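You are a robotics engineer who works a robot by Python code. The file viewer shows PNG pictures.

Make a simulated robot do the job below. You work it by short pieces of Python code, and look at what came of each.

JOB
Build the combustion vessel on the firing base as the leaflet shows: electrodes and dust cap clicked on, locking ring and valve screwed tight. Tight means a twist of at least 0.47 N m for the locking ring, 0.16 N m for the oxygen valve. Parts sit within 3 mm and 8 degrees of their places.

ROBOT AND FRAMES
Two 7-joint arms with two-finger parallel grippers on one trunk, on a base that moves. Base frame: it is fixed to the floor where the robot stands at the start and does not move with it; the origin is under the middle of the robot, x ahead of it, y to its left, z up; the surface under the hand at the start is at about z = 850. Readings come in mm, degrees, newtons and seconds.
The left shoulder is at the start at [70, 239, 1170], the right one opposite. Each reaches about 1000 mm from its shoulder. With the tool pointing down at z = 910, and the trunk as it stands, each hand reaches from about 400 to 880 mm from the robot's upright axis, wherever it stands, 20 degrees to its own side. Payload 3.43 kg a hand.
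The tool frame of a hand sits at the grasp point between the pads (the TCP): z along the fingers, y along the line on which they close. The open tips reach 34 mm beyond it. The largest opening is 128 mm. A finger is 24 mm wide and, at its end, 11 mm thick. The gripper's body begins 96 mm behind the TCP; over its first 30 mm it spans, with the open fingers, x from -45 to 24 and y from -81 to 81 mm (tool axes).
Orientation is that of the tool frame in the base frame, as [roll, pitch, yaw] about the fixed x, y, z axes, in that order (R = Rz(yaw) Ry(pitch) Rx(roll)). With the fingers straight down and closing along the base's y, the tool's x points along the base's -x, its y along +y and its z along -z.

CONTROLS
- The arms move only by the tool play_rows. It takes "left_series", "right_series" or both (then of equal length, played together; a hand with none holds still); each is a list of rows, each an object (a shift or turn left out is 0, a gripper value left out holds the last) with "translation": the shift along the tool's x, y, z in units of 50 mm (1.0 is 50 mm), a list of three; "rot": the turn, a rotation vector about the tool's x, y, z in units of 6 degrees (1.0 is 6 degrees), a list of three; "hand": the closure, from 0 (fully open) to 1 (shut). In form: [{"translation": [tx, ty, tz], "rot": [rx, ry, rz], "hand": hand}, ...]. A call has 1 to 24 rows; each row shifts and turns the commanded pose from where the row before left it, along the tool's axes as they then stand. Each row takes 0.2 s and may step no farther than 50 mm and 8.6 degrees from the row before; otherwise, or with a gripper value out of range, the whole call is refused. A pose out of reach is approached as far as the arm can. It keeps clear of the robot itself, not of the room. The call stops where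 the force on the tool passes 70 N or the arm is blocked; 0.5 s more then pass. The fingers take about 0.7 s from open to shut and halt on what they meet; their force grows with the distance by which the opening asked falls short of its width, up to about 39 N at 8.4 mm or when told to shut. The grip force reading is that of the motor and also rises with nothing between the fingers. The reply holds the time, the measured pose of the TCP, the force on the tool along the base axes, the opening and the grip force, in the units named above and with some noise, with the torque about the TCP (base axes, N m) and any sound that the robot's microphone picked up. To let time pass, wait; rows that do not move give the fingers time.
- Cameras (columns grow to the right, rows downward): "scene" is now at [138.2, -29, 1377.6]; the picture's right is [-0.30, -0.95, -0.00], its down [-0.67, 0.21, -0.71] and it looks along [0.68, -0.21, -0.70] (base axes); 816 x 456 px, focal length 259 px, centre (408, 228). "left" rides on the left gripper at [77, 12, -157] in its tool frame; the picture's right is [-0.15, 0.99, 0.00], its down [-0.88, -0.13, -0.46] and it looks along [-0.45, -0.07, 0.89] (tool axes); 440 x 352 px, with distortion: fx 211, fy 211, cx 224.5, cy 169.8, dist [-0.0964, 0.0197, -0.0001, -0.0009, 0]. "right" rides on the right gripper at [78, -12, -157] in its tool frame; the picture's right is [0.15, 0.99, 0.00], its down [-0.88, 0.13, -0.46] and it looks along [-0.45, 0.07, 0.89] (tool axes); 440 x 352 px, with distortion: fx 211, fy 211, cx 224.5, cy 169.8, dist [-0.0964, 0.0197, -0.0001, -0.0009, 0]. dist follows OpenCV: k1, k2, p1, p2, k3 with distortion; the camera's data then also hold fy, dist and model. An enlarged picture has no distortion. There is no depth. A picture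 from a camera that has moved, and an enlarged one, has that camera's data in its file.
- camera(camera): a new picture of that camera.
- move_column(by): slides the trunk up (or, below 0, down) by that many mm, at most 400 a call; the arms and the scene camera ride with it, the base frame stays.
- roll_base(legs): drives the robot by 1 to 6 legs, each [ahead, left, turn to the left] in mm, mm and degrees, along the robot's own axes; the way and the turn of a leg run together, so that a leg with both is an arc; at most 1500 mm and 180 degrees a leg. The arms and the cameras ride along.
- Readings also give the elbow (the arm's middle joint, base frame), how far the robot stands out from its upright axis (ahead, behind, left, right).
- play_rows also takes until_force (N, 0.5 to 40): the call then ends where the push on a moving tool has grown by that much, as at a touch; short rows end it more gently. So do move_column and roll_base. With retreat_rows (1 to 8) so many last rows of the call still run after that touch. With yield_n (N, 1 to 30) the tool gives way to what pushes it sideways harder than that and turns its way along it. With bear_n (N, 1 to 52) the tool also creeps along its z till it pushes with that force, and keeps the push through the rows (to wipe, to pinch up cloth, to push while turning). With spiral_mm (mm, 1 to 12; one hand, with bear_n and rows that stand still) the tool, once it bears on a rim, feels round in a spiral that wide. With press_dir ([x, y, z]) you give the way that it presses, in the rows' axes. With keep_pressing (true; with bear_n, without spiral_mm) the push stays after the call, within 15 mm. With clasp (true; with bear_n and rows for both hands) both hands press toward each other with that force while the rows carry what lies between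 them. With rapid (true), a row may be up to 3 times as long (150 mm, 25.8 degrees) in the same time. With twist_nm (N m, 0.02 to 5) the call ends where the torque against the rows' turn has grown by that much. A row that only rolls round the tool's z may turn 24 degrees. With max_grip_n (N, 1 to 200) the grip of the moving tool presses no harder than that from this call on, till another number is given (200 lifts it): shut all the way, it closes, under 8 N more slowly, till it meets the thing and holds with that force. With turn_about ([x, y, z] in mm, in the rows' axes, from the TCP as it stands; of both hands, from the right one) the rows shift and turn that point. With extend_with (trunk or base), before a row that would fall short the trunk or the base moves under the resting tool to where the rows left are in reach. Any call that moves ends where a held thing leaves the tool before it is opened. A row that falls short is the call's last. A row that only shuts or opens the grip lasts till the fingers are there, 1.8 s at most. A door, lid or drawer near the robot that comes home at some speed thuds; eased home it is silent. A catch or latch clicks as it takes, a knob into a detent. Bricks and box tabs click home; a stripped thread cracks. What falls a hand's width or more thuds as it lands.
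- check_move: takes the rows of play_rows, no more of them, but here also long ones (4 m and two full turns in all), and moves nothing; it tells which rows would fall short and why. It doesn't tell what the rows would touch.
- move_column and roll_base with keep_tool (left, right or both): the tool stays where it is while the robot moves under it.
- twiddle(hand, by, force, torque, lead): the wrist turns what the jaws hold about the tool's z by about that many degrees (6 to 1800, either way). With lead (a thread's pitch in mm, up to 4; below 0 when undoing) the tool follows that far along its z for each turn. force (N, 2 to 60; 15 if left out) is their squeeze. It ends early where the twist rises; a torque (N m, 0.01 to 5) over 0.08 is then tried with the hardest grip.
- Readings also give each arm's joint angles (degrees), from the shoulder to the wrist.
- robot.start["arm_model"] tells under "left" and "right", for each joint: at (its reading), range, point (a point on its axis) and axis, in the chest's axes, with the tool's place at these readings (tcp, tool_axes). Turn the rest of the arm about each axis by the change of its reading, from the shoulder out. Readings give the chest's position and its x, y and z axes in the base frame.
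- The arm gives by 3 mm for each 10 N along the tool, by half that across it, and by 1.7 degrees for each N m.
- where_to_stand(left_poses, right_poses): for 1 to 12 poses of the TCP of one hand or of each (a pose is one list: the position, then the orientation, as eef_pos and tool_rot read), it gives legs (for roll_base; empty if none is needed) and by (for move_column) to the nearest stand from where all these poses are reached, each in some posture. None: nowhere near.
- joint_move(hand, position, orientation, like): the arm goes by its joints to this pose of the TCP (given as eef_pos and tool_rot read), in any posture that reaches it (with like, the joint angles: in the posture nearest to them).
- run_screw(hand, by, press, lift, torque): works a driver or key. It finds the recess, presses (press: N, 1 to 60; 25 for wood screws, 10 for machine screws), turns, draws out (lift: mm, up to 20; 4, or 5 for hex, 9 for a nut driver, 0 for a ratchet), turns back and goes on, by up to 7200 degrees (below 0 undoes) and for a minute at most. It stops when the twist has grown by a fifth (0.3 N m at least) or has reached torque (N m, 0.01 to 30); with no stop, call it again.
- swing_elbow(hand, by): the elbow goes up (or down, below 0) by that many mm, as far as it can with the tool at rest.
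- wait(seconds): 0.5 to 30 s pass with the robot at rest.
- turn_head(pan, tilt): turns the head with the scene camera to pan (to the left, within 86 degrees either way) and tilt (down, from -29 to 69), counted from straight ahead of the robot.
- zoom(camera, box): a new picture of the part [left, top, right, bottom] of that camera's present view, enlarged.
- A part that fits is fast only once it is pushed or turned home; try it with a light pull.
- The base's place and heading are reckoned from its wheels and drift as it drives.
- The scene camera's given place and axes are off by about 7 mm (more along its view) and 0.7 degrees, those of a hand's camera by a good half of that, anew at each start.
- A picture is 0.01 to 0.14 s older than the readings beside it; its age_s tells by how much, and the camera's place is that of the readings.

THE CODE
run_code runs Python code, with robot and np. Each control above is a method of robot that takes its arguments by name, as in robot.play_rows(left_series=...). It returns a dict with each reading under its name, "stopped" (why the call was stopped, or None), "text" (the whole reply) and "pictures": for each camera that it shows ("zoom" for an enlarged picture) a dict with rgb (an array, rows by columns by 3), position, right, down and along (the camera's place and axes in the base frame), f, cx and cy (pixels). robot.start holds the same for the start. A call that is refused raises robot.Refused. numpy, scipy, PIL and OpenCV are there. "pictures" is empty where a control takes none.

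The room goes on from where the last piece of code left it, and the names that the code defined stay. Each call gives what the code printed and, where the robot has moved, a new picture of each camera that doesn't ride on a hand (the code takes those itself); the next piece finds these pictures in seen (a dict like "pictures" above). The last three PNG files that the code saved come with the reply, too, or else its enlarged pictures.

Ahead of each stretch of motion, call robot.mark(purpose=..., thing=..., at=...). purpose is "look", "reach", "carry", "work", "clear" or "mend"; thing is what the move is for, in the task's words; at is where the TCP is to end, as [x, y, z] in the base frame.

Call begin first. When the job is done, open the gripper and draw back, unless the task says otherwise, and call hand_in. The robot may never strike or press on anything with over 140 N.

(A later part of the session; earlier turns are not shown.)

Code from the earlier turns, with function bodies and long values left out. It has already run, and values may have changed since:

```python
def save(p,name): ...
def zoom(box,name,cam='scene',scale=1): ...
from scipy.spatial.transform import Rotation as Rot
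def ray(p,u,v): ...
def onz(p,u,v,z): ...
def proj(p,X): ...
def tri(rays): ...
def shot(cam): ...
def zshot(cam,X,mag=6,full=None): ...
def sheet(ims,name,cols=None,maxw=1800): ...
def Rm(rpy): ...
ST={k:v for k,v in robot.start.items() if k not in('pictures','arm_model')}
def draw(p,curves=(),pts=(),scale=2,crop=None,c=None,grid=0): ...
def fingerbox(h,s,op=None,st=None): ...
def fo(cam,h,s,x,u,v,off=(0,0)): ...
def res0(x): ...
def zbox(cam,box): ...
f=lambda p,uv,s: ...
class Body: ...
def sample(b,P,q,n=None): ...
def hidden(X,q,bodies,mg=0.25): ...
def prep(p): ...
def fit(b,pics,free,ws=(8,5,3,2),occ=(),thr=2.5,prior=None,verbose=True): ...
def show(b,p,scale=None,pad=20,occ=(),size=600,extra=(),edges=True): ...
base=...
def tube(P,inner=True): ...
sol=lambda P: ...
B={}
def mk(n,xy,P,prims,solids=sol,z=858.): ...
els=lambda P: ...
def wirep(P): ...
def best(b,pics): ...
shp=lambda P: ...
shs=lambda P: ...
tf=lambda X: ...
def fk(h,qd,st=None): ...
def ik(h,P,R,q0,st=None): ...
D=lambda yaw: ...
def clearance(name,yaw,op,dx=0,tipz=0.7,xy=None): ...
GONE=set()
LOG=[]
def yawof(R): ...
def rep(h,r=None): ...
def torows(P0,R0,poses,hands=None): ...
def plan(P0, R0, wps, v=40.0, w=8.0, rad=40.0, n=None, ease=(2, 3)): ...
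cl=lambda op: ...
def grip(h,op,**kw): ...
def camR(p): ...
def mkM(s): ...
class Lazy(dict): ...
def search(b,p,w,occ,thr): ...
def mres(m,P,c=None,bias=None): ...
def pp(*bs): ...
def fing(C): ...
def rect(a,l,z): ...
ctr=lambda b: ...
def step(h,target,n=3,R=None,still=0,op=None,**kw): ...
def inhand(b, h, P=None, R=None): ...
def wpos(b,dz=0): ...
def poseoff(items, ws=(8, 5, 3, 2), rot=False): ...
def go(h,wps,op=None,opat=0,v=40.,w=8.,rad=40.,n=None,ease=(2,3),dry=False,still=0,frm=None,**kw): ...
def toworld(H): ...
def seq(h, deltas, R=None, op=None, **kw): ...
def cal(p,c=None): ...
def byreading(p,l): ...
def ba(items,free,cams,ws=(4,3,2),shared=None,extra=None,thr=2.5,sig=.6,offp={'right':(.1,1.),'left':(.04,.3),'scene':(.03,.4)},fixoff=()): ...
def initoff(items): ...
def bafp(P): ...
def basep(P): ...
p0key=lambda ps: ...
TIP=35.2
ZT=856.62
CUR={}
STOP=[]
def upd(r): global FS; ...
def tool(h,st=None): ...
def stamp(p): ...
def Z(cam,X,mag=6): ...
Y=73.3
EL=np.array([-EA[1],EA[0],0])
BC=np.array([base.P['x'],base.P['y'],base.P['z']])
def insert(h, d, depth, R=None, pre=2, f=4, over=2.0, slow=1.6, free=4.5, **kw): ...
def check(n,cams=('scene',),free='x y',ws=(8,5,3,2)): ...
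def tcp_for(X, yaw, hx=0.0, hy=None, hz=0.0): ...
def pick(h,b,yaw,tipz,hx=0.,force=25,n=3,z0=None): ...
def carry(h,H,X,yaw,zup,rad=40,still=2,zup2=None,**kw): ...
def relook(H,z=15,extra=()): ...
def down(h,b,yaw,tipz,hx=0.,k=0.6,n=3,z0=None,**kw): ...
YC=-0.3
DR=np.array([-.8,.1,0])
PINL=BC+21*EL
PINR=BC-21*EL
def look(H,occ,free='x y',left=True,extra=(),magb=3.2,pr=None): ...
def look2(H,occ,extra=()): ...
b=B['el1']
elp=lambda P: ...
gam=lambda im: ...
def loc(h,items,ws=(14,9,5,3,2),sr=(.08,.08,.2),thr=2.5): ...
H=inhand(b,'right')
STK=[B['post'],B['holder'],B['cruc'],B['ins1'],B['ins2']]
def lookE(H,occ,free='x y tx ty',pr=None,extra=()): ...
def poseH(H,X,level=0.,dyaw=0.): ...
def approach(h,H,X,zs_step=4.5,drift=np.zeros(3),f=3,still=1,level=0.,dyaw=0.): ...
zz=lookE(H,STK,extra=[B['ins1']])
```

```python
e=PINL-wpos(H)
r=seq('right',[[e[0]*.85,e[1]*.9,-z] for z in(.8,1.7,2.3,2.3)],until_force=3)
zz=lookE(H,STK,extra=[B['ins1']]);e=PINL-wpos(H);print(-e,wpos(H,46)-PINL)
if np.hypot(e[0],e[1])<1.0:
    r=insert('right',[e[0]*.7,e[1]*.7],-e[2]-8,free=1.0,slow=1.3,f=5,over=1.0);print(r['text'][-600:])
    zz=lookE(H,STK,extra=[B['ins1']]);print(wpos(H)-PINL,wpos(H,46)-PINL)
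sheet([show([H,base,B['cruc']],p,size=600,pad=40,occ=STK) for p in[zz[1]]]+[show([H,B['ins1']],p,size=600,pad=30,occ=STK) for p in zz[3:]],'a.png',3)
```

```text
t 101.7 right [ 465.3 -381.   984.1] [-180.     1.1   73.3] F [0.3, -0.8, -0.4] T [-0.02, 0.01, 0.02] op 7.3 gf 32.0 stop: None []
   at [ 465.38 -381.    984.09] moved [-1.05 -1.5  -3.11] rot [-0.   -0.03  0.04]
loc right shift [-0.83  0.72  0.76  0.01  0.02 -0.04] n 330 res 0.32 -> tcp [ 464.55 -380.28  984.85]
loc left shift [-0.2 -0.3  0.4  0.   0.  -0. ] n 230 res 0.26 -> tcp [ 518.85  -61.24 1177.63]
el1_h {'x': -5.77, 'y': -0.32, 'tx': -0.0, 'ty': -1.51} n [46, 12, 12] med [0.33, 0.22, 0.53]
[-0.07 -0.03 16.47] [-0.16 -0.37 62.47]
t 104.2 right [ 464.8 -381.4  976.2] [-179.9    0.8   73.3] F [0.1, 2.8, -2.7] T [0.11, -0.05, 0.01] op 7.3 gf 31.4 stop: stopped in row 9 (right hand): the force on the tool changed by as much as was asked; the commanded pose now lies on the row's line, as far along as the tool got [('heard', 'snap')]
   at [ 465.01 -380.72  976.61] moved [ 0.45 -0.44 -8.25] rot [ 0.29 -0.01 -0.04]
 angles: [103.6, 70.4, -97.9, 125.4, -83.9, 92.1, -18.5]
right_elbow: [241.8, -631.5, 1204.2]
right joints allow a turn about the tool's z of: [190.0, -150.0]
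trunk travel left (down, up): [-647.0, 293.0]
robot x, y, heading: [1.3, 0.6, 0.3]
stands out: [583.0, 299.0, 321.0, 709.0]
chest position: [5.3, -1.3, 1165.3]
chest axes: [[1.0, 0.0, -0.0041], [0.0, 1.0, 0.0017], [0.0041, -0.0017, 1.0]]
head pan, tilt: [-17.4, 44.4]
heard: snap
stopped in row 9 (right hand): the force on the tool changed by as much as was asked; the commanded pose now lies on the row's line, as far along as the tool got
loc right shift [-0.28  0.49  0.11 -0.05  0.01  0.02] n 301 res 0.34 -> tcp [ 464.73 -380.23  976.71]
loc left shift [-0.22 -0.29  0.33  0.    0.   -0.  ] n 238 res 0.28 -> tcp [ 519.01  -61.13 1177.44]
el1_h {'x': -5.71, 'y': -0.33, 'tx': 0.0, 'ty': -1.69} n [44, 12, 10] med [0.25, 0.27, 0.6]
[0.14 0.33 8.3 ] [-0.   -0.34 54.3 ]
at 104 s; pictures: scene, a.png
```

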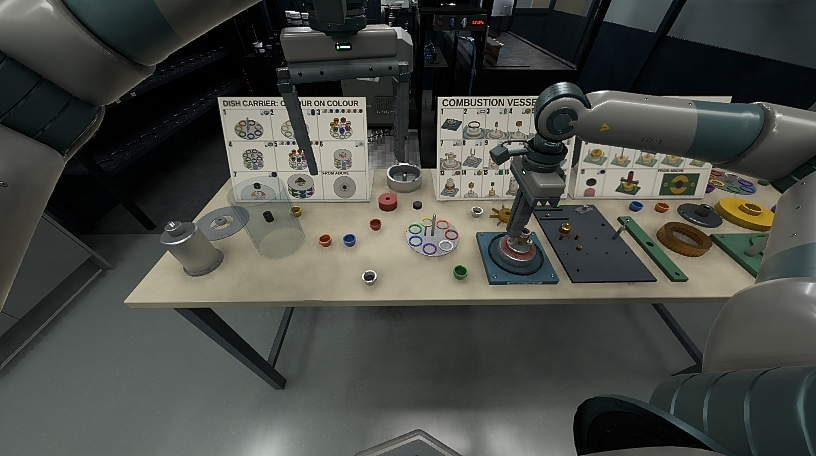

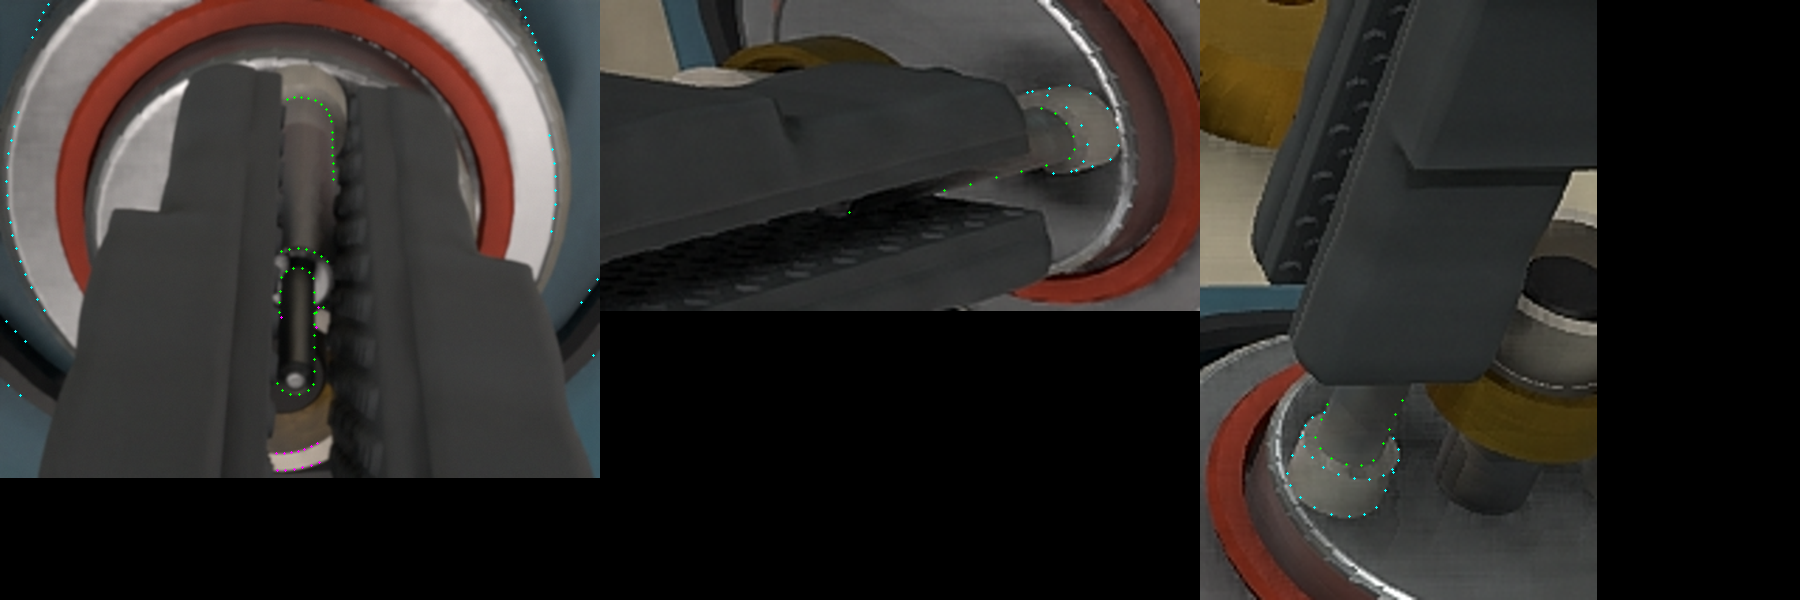

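```python
robot.mark(purpose='work',thing='electrode',at=list(tool('right')[0]))
def mf(r,h='right'):return r.get(h+'_mean force')
r=seq('right',[[0,0,-z] for z in(1,2,2.8,2.8,2.8)],until_force=14);print(mf(r))
r=seq('right',[[0,0,z] for z in(1.2,2.2,3.0,3.0,3.0)],until_force=14);print(mf(r))
zz=lookE(H,STK,free='x y z tx ty',extra=[B['ins1']],pr={'z':.5});print(wpos(H)-PINL,wpos(H,46)-PINL)
sheet([show([H,B['ins1']],p,size=600,pad=30,occ=STK) for p in zz[3:]],'a.png',2)
```

```text
t 105.4 right [ 464.7 -381.3  976.2] [180.    0.9  73.3] F [0.8, 2.0, 5.4] T [0.05, 0.01, 0.0] op 7.3 gf 32.0 stop: None [('heard', 'snap')]
   at [ 464.91 -380.62  976.6 ] moved [ 0.18 -0.39 -0.11] rot [-0.05 -0.08 -0.03]
[0.46, 2.38, 5.22]
t 106.6 right [ 464.8 -381.4  976.2] [180.    0.8  73.3] F [0.0, 4.2, 0.5] T [0.18, -0.02, 0.02] op 7.3 gf 31.7 stop: None [('heard', 'snap')]
   at [ 464.99 -380.77  976.58] moved [ 0.08 -0.15 -0.03] rot [0.11 0.   0.02]
[0.02, 4.67, -0.01]
loc right shift [-0.33  0.51  0.16 -0.03  0.01  0.02] n 301 res 0.34 -> tcp [ 464.66 -380.26  976.74]
loc left shift [-0.19 -0.23  0.18  0.   -0.   -0.  ] n 238 res 0.25 -> tcp [ 519.42  -61.01 1177.94]
el1_h {'x': -5.8, 'y': -0.41, 'z': -62.69, 'tx': -0.06, 'ty': -1.78} n [44, 12, 12] med [0.36, 0.32, 0.33]
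[0.2  0.23 8.09] [-0.06 -0.52 54.09]
at 107 s; pictures: scene, a.png
```

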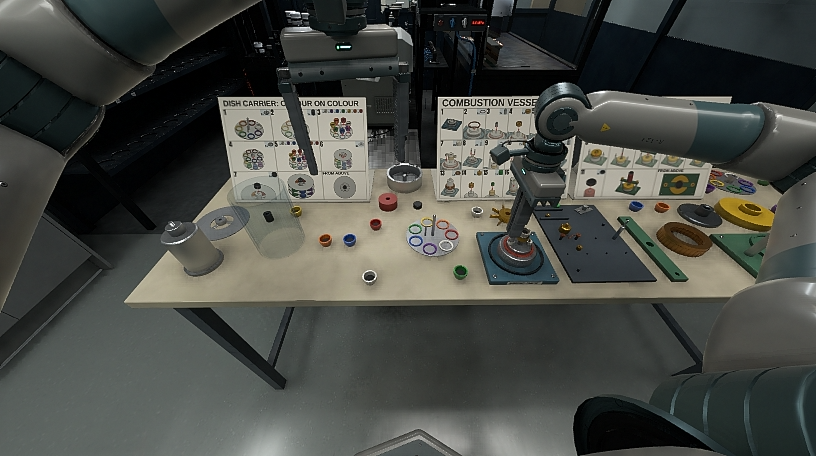

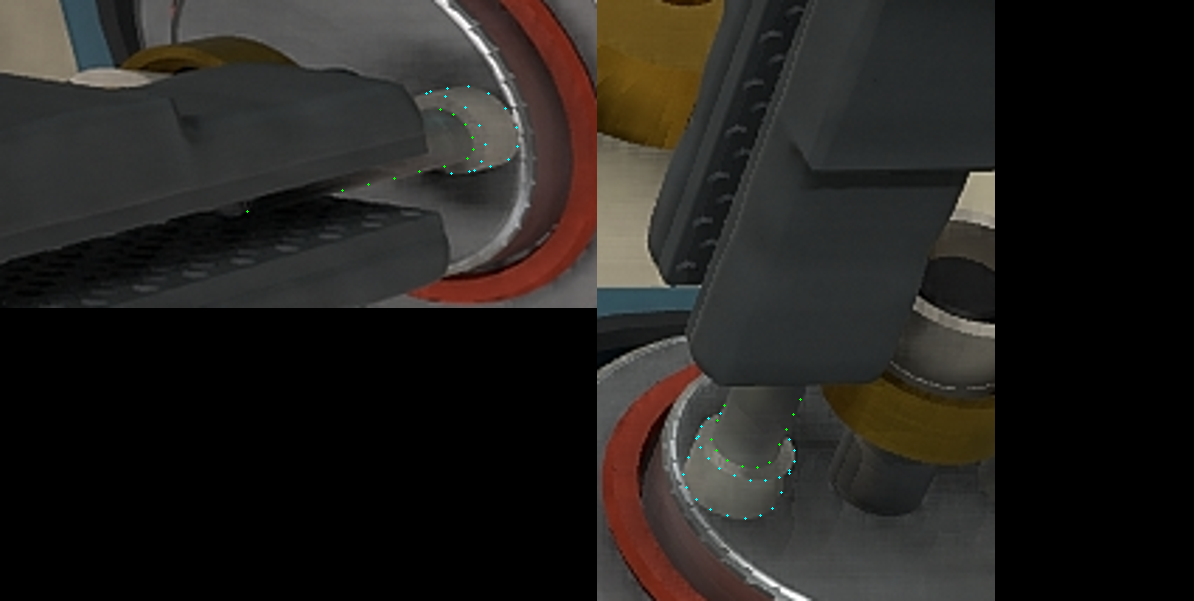

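```python
print([l.get('heard') for l in LOG[-4:]])
_upd=upd
def upd(r):
    ST.pop('heard',None);return _upd(r)
r=seq('right',[[0,.5,z] for z in(.9,1.6,1.6,1.6)],until_force=8);print(mf(r))
```

```text
[None, 'snap', None, None]
t 107.6 right [ 464.7 -381.4  976.2] [180.    0.9  73.3] F [2.6, 2.0, -3.9] T [0.11, -0.1, 0.01] op 7.3 gf 31.8 stop: None []
   at [ 464.82 -380.48  976.89] moved [ 0.16 -0.22  0.16] rot [-0.07 -0.02  0.03]
[2.52, 2.85, -4.41]
at 108 s; pictures: scene
```

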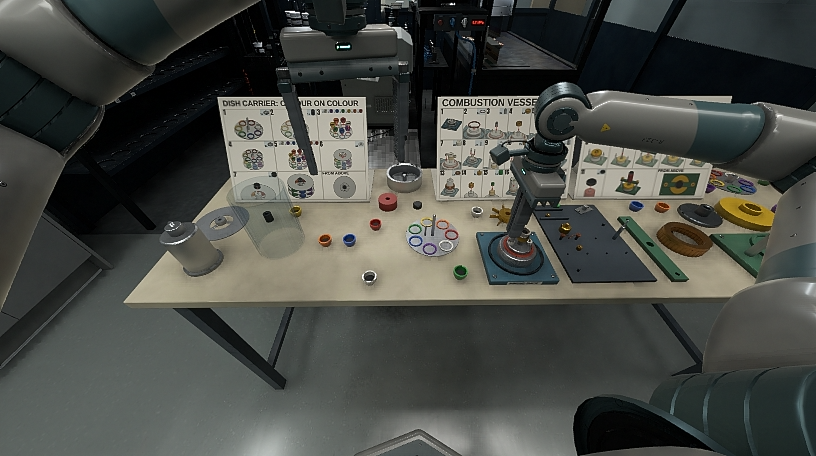

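```python
robot.mark(purpose='clear',thing='electrode',at=list(tool('right')[0]*[1,1,0]+[0,0,1035]))
grip('right',24,max_grip_n=200)
B['el1'].P.update(x=PINL[0],y=PINL[1],z=BC[2]+8,tx=0,ty=0)
b=B['el2'];b.P.update(tx=0,ty=0,x=b.P['x']+.1,y=b.P['y']-.25);T=tcp_for([b.P['x'],b.P['y'],ZT+56+TIP],Y,5.5)
robot.mark(purpose='reach',thing='electrode',at=[T[0],T[1],ZT+28+TIP])
P,R=tool('right')
r=go('right',[([P[0],P[1],1048],Y),([T[0],T[1],1010],Y),(T,Y)],rad=[22,30],still=2)
zz=[Z('right',ctr(b),5),Z('right',ctr(B['wire'])),Z('right',ctr(B['sl1'])),Z('scene',BC+[0,0,35]),Z('left',BC+[0,0,35],4.5),Z('right',ctr(B['baffle']),5)]
loc('right',[(B['sl1'],zz[2]),(B['wire'],zz[1]),(b,zz[0])]);loc('left',[(base,zz[4],STK)],sr=(.02,.02,.02));pp(inhand(b,'right'))
fit(B['el1'],zz[3:5],'x y z tx ty',ws=(3,2),occ=STK);print(wpos(B['el1'])-PINL,wpos(B['el1'],67)-PINL)
sheet([gam(show([b],zz[0],pad=60)),show([B['cruc'],B['el1']],zz[3]),show([B['cruc'],B['el1']],zz[4])],'a.png',3)
```

```text
t 109.0 right [ 465.2 -380.9  975.9] [-179.9    0.9   73.3] F [-0.1, 0.7, 0.4] T [-0.01, 0.02, 0.0] op 24.3 gf 0.0 stop: None []
t 112.3 right [ 426.4 -709.7  951.8] [-180.     0.3   73.3] F [-0.5, -0.2, 0.1] T [0.01, 0.0, 0.01] op 24.3 gf 0.0 stop: None []
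   at [ 426.61 -709.7   951.85] err [-0.36 -2.11  4.03] rot [-0.23  0.11 -0.01] rows 16
loc right shift [-1.32 -0.14 -1.02 -0.01  0.01 -0.51] n 161 res 0.22 -> tcp [ 425.29 -709.84  950.82]
loc left shift [-0.18 -0.12  0.06  0.    0.   -0.  ] n 275 res 0.21 -> tcp [ 519.38  -61.24 1177.82]
el2_h {'yaw': np.float64(-72.77), 'x': np.float64(8.58), 'y': np.float64(-1.27), 'z': np.float64(-94.16), 'r': 4.4, 'h': 45.43, 'r2': 1.94, 'h2': 67.53, 'rs': 4.42}
el1 {'x': 462.92, 'y': -386.99, 'z': 914.09, 'tx': -0.12, 'ty': -0.13} n [67, 44] med [0.4, 0.32]
[-0.   -0.    8.05] [-0.15  0.14 75.05]
at 112 s; pictures: scene, a.png
```

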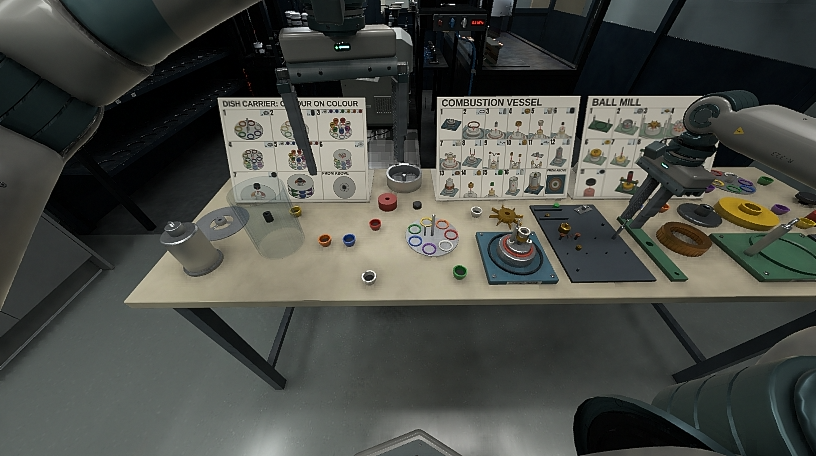

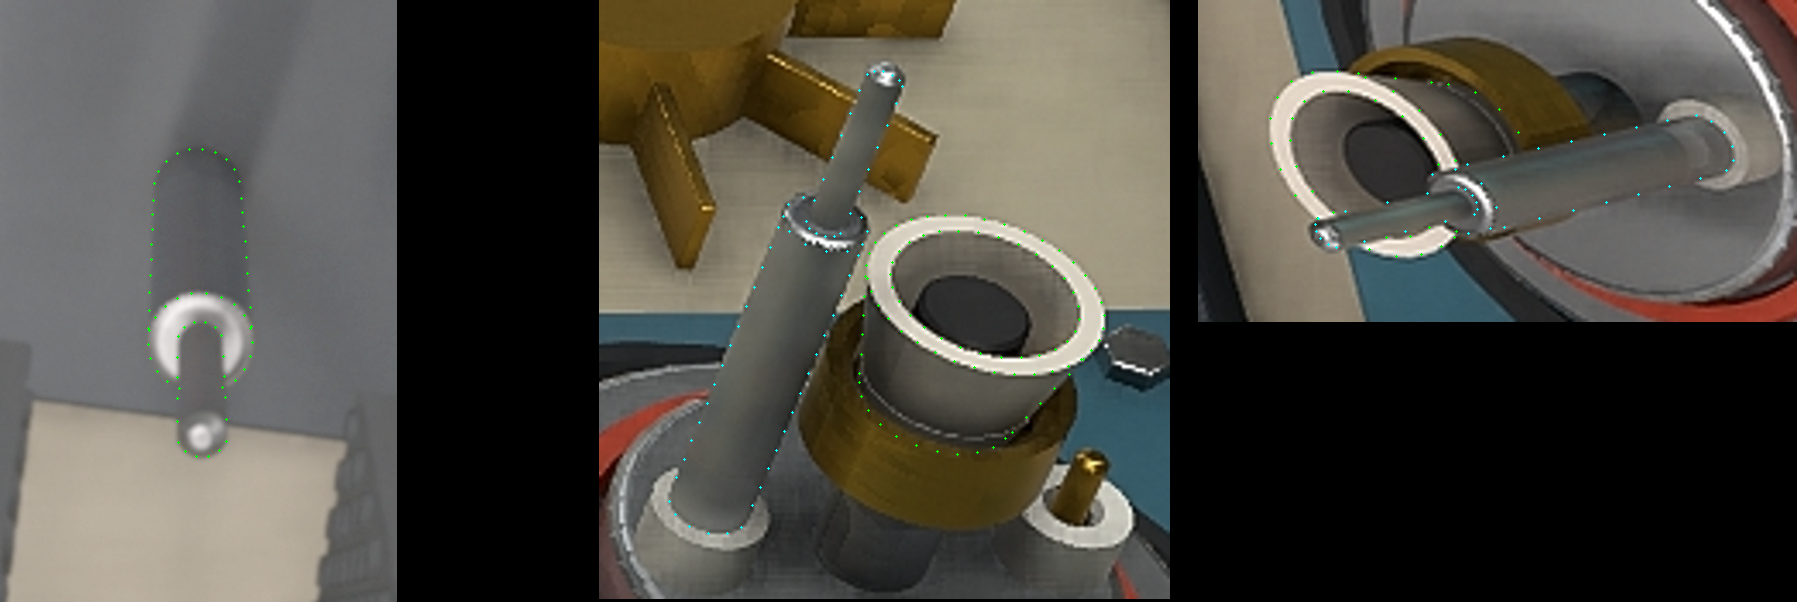

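```python
down('right',b,Y,28,hx=5.3,k=.9,n=5)
zz=[Z('right',wpos(b,30),5),Z('right',ctr(B['wire'])),Z('right',ctr(B['sl1'])),Z('right',ctr(B['valve']))]
loc('right',[(B['sl1'],zz[2]),(B['wire'],zz[1]),(b,zz[0])]);H=inhand(b,'right');pp(H)
sheet([gam(show(b,zz[0],pad=60))],'a.png')
```

```text
t 113.8 right [ 427.4 -705.2  920.7] [-179.9    0.1   73.8] F [0.1, -0.4, -0.9] T [0.03, 0.02, -0.02] op 24.3 gf 0.0 stop: None []
   at [ 427.46 -705.56  920.64] err [0.43 1.84 0.81]
loc right shift [-0.96 -0.98 -0.83 -0.01  0.   -0.6 ] n 182 res 0.2 -> tcp [ 426.5  -706.54  919.81]
el2_h {'yaw': np.float64(-73.21), 'x': np.float64(4.84), 'y': np.float64(-1.19), 'z': np.float64(-63.17), 'r': 4.4, 'h': 45.43, 'r2': 1.94, 'h2': 67.53, 'rs': 4.42}
at 114 s; pictures: scene, a.png
```

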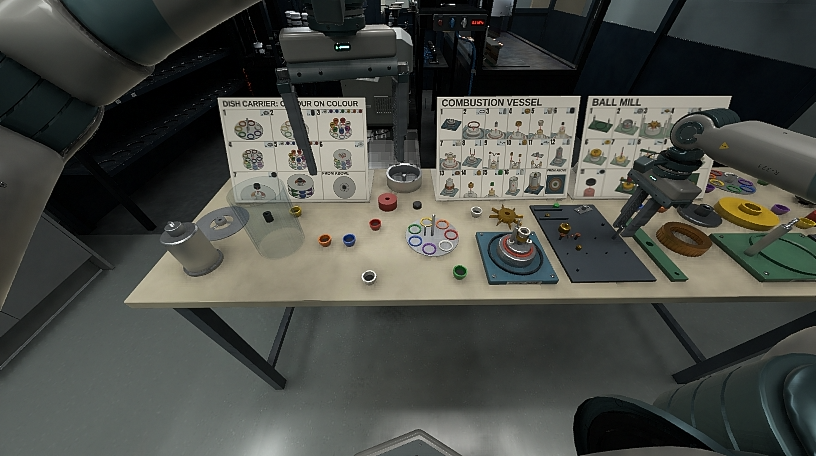

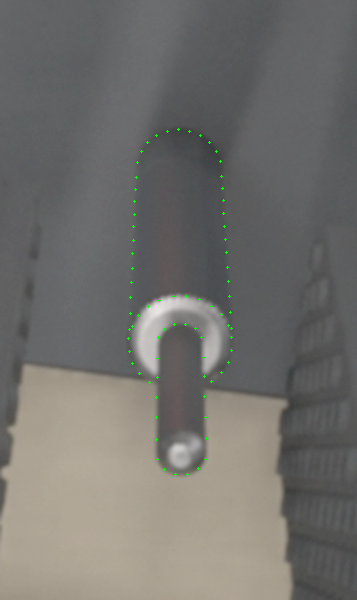

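```python
def closeon(h,H,force):
    dy=-(H.P['y']-YC)*.8
    rows=([dict(translation=[0,dy/50,0])] if abs(dy)>.35 else [])+[dict(hand=1.0)]
    r=upd(robot.play_rows(**{h+'_series':rows},max_grip_n=force));rep(h);H.P['y']=YC;GONE.add(H.name[:-2])
closeon('right',H,32)
robot.mark(purpose='carry',thing='electrode',at=list(tcp_for(PINR+[0,0,8],Y,H.P['x'],None,H.P['z'])))
r=carry('right',H,PINR-EL*1+[0,0,48],Y,1040,rad=[50,14],still=2,ease=(4,3))
STK=[B['post'],B['holder'],B['cruc'],B['ins1'],B['ins2'],B['el1']]
def lookE(H,occ,free='x y tx ty',pr=None,extra=()):
    zz=[Z('right',BC+[0,0,5],3.2),Z('right',wpos(H,35),6),Z('right',wpos(B['cruc'],15),6)]
    loc('right',[(base,zz[0],[H]+occ),(base,zz[2],[H]+occ),(B['cruc'],zz[2],[H]+occ),(B['holder'],zz[2],[H]+occ)]+[(b_,zz[2],[H]+occ) for b_ in extra])
    zl=Z('left',(BC+wpos(H,60))/2,4.5);loc('left',[(base,zl,[H]+occ),(B['cruc'],zl,[H]+occ)],sr=(.02,.02,.02));zs=Z('scene',wpos(H,10));zz+=[zl,zs]
    fit(H,[zz[1],zl,zs],free,ws=(6,4,3,2),occ=occ,prior=pr,thr=2);return zz
zz=lookE(H,STK,extra=[B['ins1']]);print(tf(wpos(H)),wpos(H)-PINR,wpos(H,46)-PINR)
sheet([show([H,base,B['cruc']],p,size=600,pad=40,occ=STK) for p in[zz[1]]]+[show([H],p,size=600,pad=30,occ=STK) for p in zz[3:]],'a.png',3)
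```

```text
t 114.6 right [ 428.4 -706.5  921.4] [179.8   0.1  73.8] F [0.0, 1.5, 0.6] T [0.1, 0.04, 0.05] op 7.8 gf 23.2 stop: None []
t 117.9 right [ 449.  -433.2 1016.2] [-179.8    0.    73.2] F [0.4, 0.9, 0.1] T [0.0, -0.03, 0.02] op 7.8 gf 31.3 stop: None []
   at [ 449.17 -432.64 1016.56] err [ 0.29  0.08 -0.65] rot [ 0.09  0.19 -0.11] rows 16
loc right shift [ 0.27  0.4   1.21 -0.1  -0.01 -0.02] n 818 res 0.32 -> tcp [ 449.45 -432.24 1017.77]
loc left shift [ 0.54 -0.26  0.24  0.   -0.    0.  ] n 313 res 0.21 -> tcp [ 519.1   -61.65 1177.81]
el2_h {'x': 4.71, 'y': -0.19, 'tx': 0.12, 'ty': -0.52} n [59, 24, 28] med [0.2, 0.52, 0.5]
[  0.11 -21.57] [-0.06 -0.58 48.55] [ 0.05 -1.   94.55]
at 118 s; pictures: scene, a.png
```

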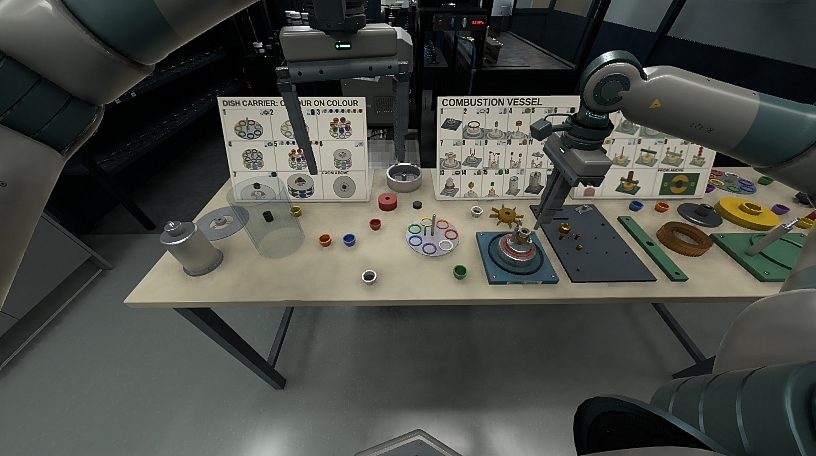

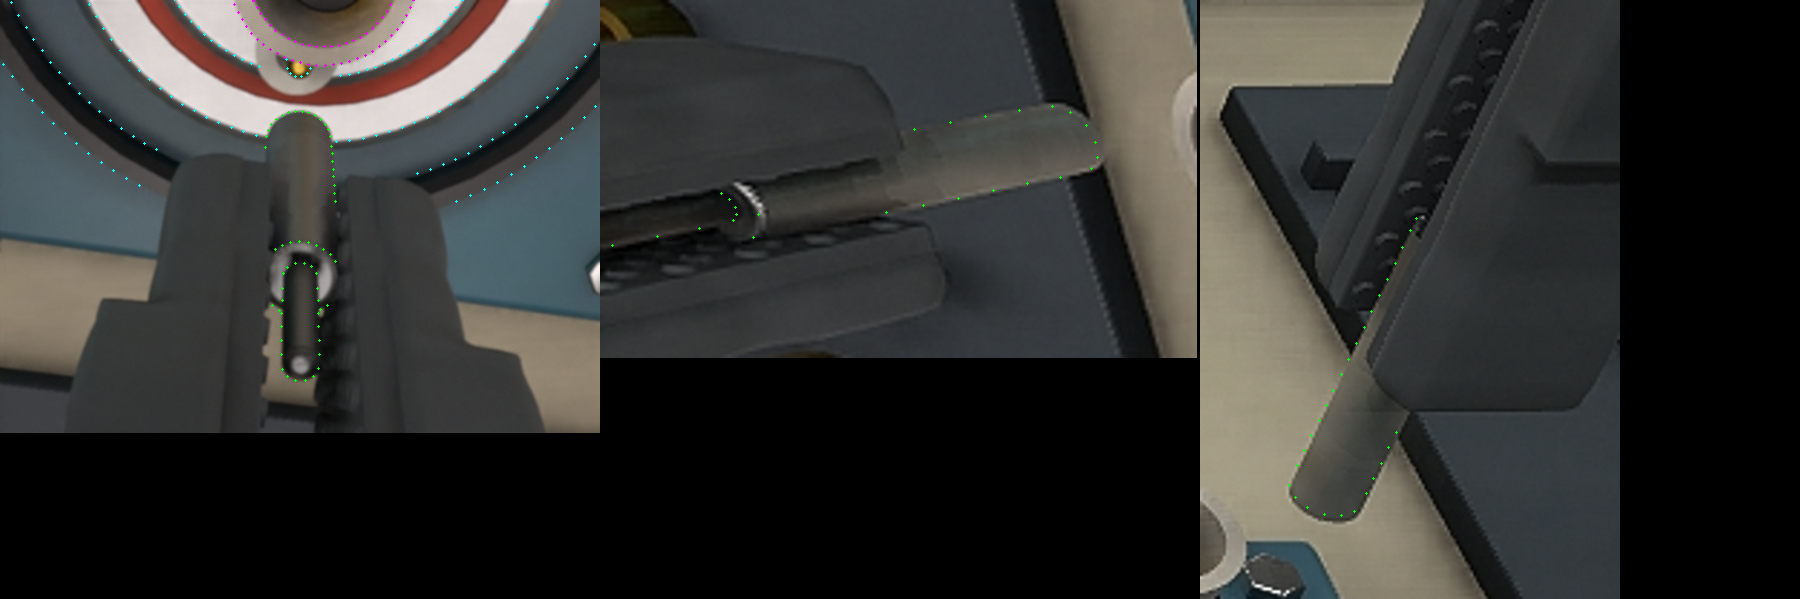

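```python
fit(H,[zz[1],zz[3],zz[4]],'x y z tx ty',ws=(4,3,2),occ=STK,thr=2);print(wpos(H)-PINR,wpos(H,46)-PINR)
r=approach('right',H,PINR+[0,0,17.5],level=.5)
def lookE2(H,occ):
    zz=look2(H,occ,[B['ins1']]);zs=Z('scene',BC+[0,0,15]);return zz+[zs]
zz=lookE2(H,STK);e=PINR-wpos(H);print(-e,wpos(H,46)-PINR)
sheet([show([H,base,B['cruc']],zz[1],size=600,pad=40,occ=STK),show([H,B['ins2']],zz[3],size=600,pad=30,occ=STK)],'a.png',2)
```

```text
el2_h {'x': 4.38, 'y': -0.27, 'z': -64.32, 'tx': 0.12, 'ty': -0.73} n [61, 26, 20] med [0.22, 0.41, 0.18]
[-0.08 -0.92 47.4 ] [-0.01 -1.5  93.39]
t 120.1 right [ 448.8 -431.9  987.4] [179.8   0.4  73.2] F [1.1, -0.5, 0.3] T [0.0, 0.0, -0.04] op 7.8 gf 31.5 stop: None []
   at [ 449.61 -432.13  987.39] moved [  0.17   0.11 -30.37] rot [-0.06 -0.24  0.02]
loc right shift [-1.03  1.15  0.68 -0.14 -0.03 -0.05] n 729 res 0.34 -> tcp [ 448.59 -430.98  988.08]
[-0.59 -0.29 17.68] [-0.77 -0.42 63.68]
at 120 s; pictures: scene, a.png
```

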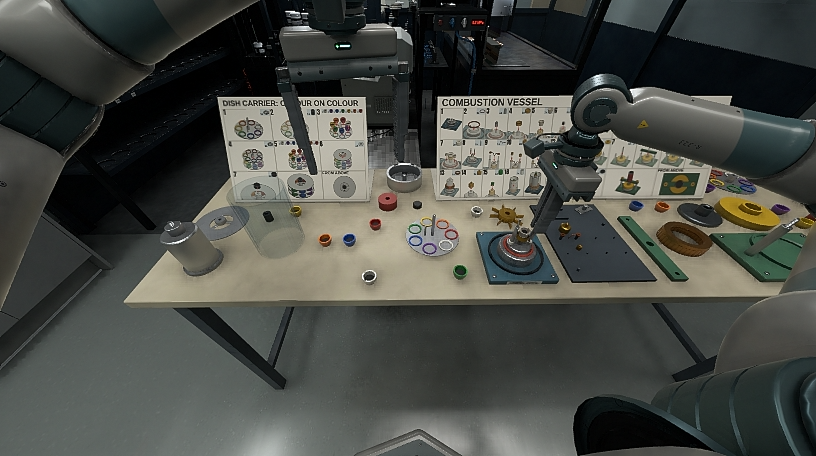

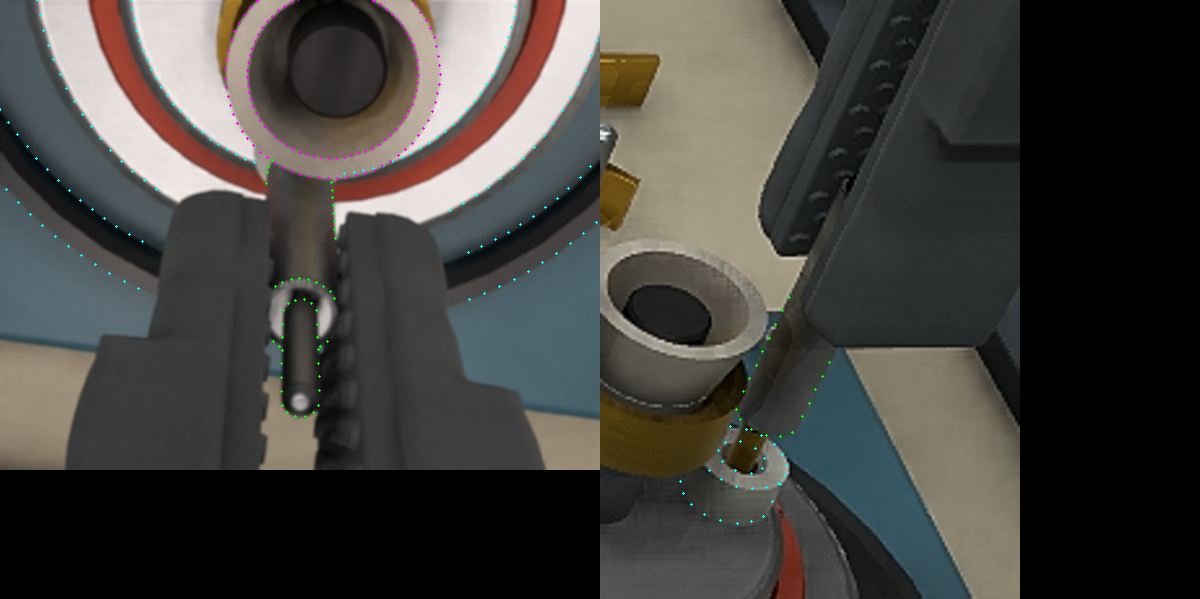

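```python
r=insert('right',[e[0]*.8,e[1]*.8],-e[2]-8,free=2.0,slow=1.3,f=8,over=2.0)
zz=lookE2(H,STK);e=PINR-wpos(H);print(-e,wpos(H,46)-PINR)
sheet([show([H,base,B['cruc']],zz[1],size=600,pad=40,occ=STK),show([H,B['ins2']],zz[3],size=600,pad=30,occ=STK)],'a.png',2)
```

```text
t 122.6 right [ 449.4 -431.6  977.8] [179.8   0.4  73.2] F [-0.1, -0.4, 5.7] T [0.03, 0.08, 0.01] op 7.8 gf 32.0 stop: None [('heard', 'snap')]
   at [ 448.57 -431.11  977.47] moved [ -0.02  -0.13 -10.61] rot [0.2  0.07 0.03]
loc right shift [ 0.62  0.4   0.92 -0.17 -0.05 -0.03] n 696 res 0.35 -> tcp [ 449.19 -430.71  978.39]
[-0.01  0.02  7.99] [-0.18 -0.14 53.99]
at 123 s; pictures: scene, a.png
```

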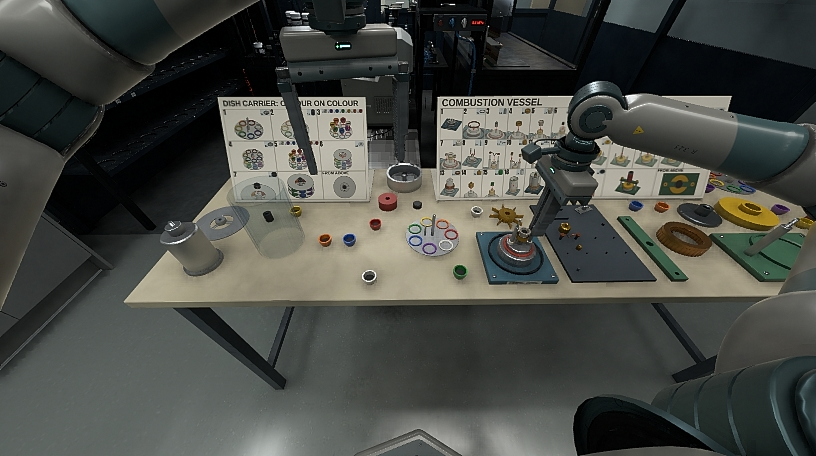

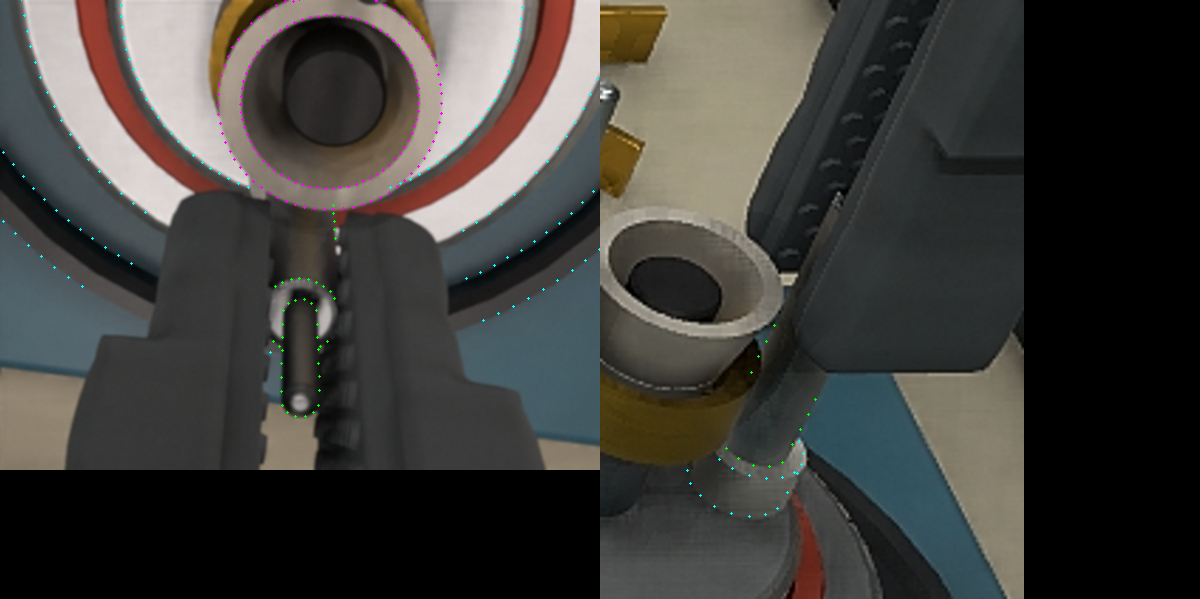

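```python
robot.mark(purpose='work',thing='electrode',at=list(tool('right')[0]))
r=seq('right',[[0,0,z] for z in(1.4,2.7,3.8,3.8,3.8)],until_force=14);print(mf(r))
zz=lookE2(H,STK);print(wpos(H)-PINR)
check('wire')
```

```text
t 123.7 right [ 449.5 -431.8  977.8] [179.9   0.3  73.3] F [-1.0, 1.7, -4.3] T [0.1, 0.0, 0.02] op 7.8 gf 32.2 stop: None []
   at [ 450.08 -431.86  977.84] moved [ 0.9  -1.15 -0.55] rot [0.29 0.08 0.16]
[-0.57, 2.54, -3.1]
loc right shift [-0.81  0.95  0.58 -0.15 -0.02 -0.08] n 704 res 0.35 -> tcp [ 449.27 -430.91  978.42]
[-0.01 -0.02  8.03]
wire {'x': 465.01, 'y': -581.3} n [32] med [0.34]
   shift [0.08 1.59]
at 124 s; pictures: scene, 532_zoom.png, 534_zoom.png, 535_zoom.png
```

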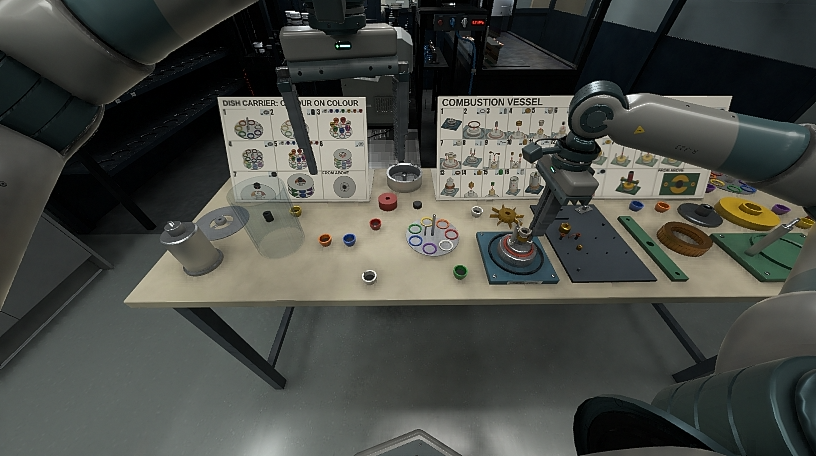

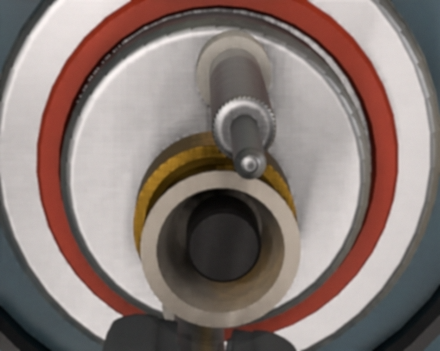

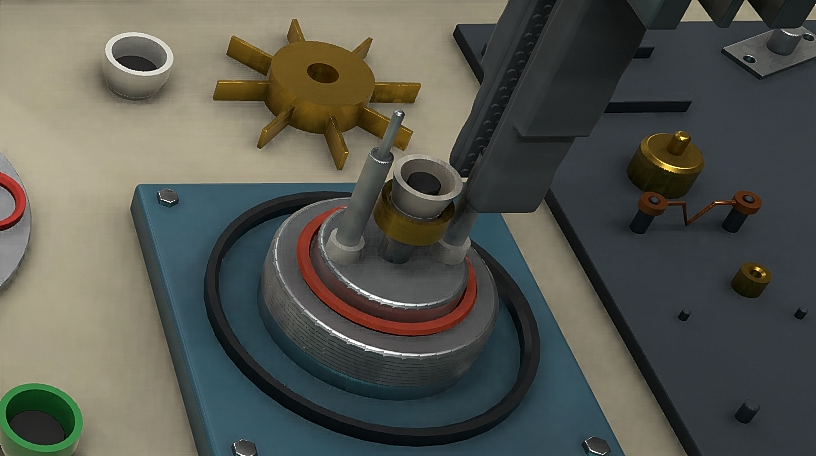

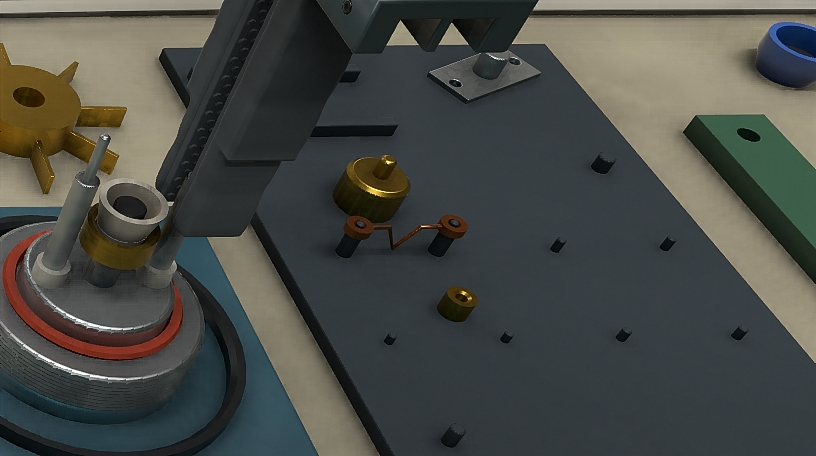

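```python
for n in('sl1','valve','baffle'):check(n)
print(poseoff([(base,zz[3],STK)]))
robot.mark(purpose='clear',thing='electrode',at=list(tool('right')[0]*[1,1,0]+[0,0,1035]))
grip('right',24,max_grip_n=200)
B['el2'].P.update(x=PINR[0],y=PINR[1],z=BC[2]+8,tx=0,ty=0);STK=[B[n] for n in('post','holder','cruc','ins1','ins2','el1','el2')]
b=B['wire'];YW=163.2;T=tcp_for([b.P['x'],b.P['y']+1,ZT+25+TIP],YW,0)
robot.mark(purpose='reach',thing='fuse wire',at=[T[0],T[1],ZT+13+TIP])
P,R=tool('right')
r=go('right',[([P[0],P[1],1048],Y),([T[0],T[1],1000],YW-15),(T,YW)],rad=[22,40],op={7:64},still=2)
zz=[Z('right',ctr(b),5),Z('right',ctr(B['sl1'])),Z('right',ctr(B['valve'])),Z('scene',BC+[0,0,35]),Z('left',BC+[0,0,35],4.5),Z('scene',[470,-620,860]),Z('right',BC+[0,-30,-30],2.5)]
loc('left',[(base,zz[4],STK)],sr=(.02,.02,.02))
fit(B['el2'],zz[3:5],'x y z tx ty',ws=(3,2),occ=STK);print(wpos(B['el2'])-PINR,wpos(B['el2'],67)-PINR)
sheet([show([b],zz[0],pad=60),show([B['sl1']],zz[1],pad=60),show([B['el2'],B['el1']],zz[3]),show([B['el2'],B['el1']],zz[4]),show([B[n] for n in('wire','valve','sl1','baffle','sl2','cap')],zz[5]),show(base,zz[6])],'a.png',3)
```

```text
sl1 {'x': 427.93, 'y': -581.38} n [32] med [0.16]
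   shift [0.23 1.13]
valve {'x': 494.48, 'y': -592.41} n [47] med [0.24]
   shift [0.28 1.78]
baffle {'x': 550.89, 'y': -714.08} n [3] med [0.02]
   shift [0.68 1.46]
(array([-0.17, -0.01,  0.09,  0.  ,  0.  ,  0.  ]), np.float64(0.3280127546259851))
t 125.0 right [ 449.2 -432.   978.3] [179.9   0.4  73.2] F [1.1, -0.2, 0.9] T [-0.02, -0.02, 0.01] op 24.7 gf 0.0 stop: None []
t 128.7 right [ 463.1 -584.   918.6] [-180.    -0.1  163. ] F [0.4, -0.5, -0.9] T [-0.01, -0.01, 0.02] op 63.6 gf 0.0 stop: None []
   at [ 462.82 -583.57  918.24] err [-2.02 -1.39  1.42] rot [-0.01  0.11 -0.17] rows 18
loc left shift [ 0.31 -0.74 -0.27  0.   -0.    0.  ] n 270 res 0.21 -> tcp [ 519.17  -61.31 1178.04]
el2 {'x': 451.16, 'y': -427.7, 'z': 913.62, 'tx': -0.47, 'ty': -0.22} n [61, 33] med [0.26, 0.48]
[ 0.3  -0.49  7.58] [ 0.05  0.05 74.57]
at 129 s; pictures: scene, a.png
```

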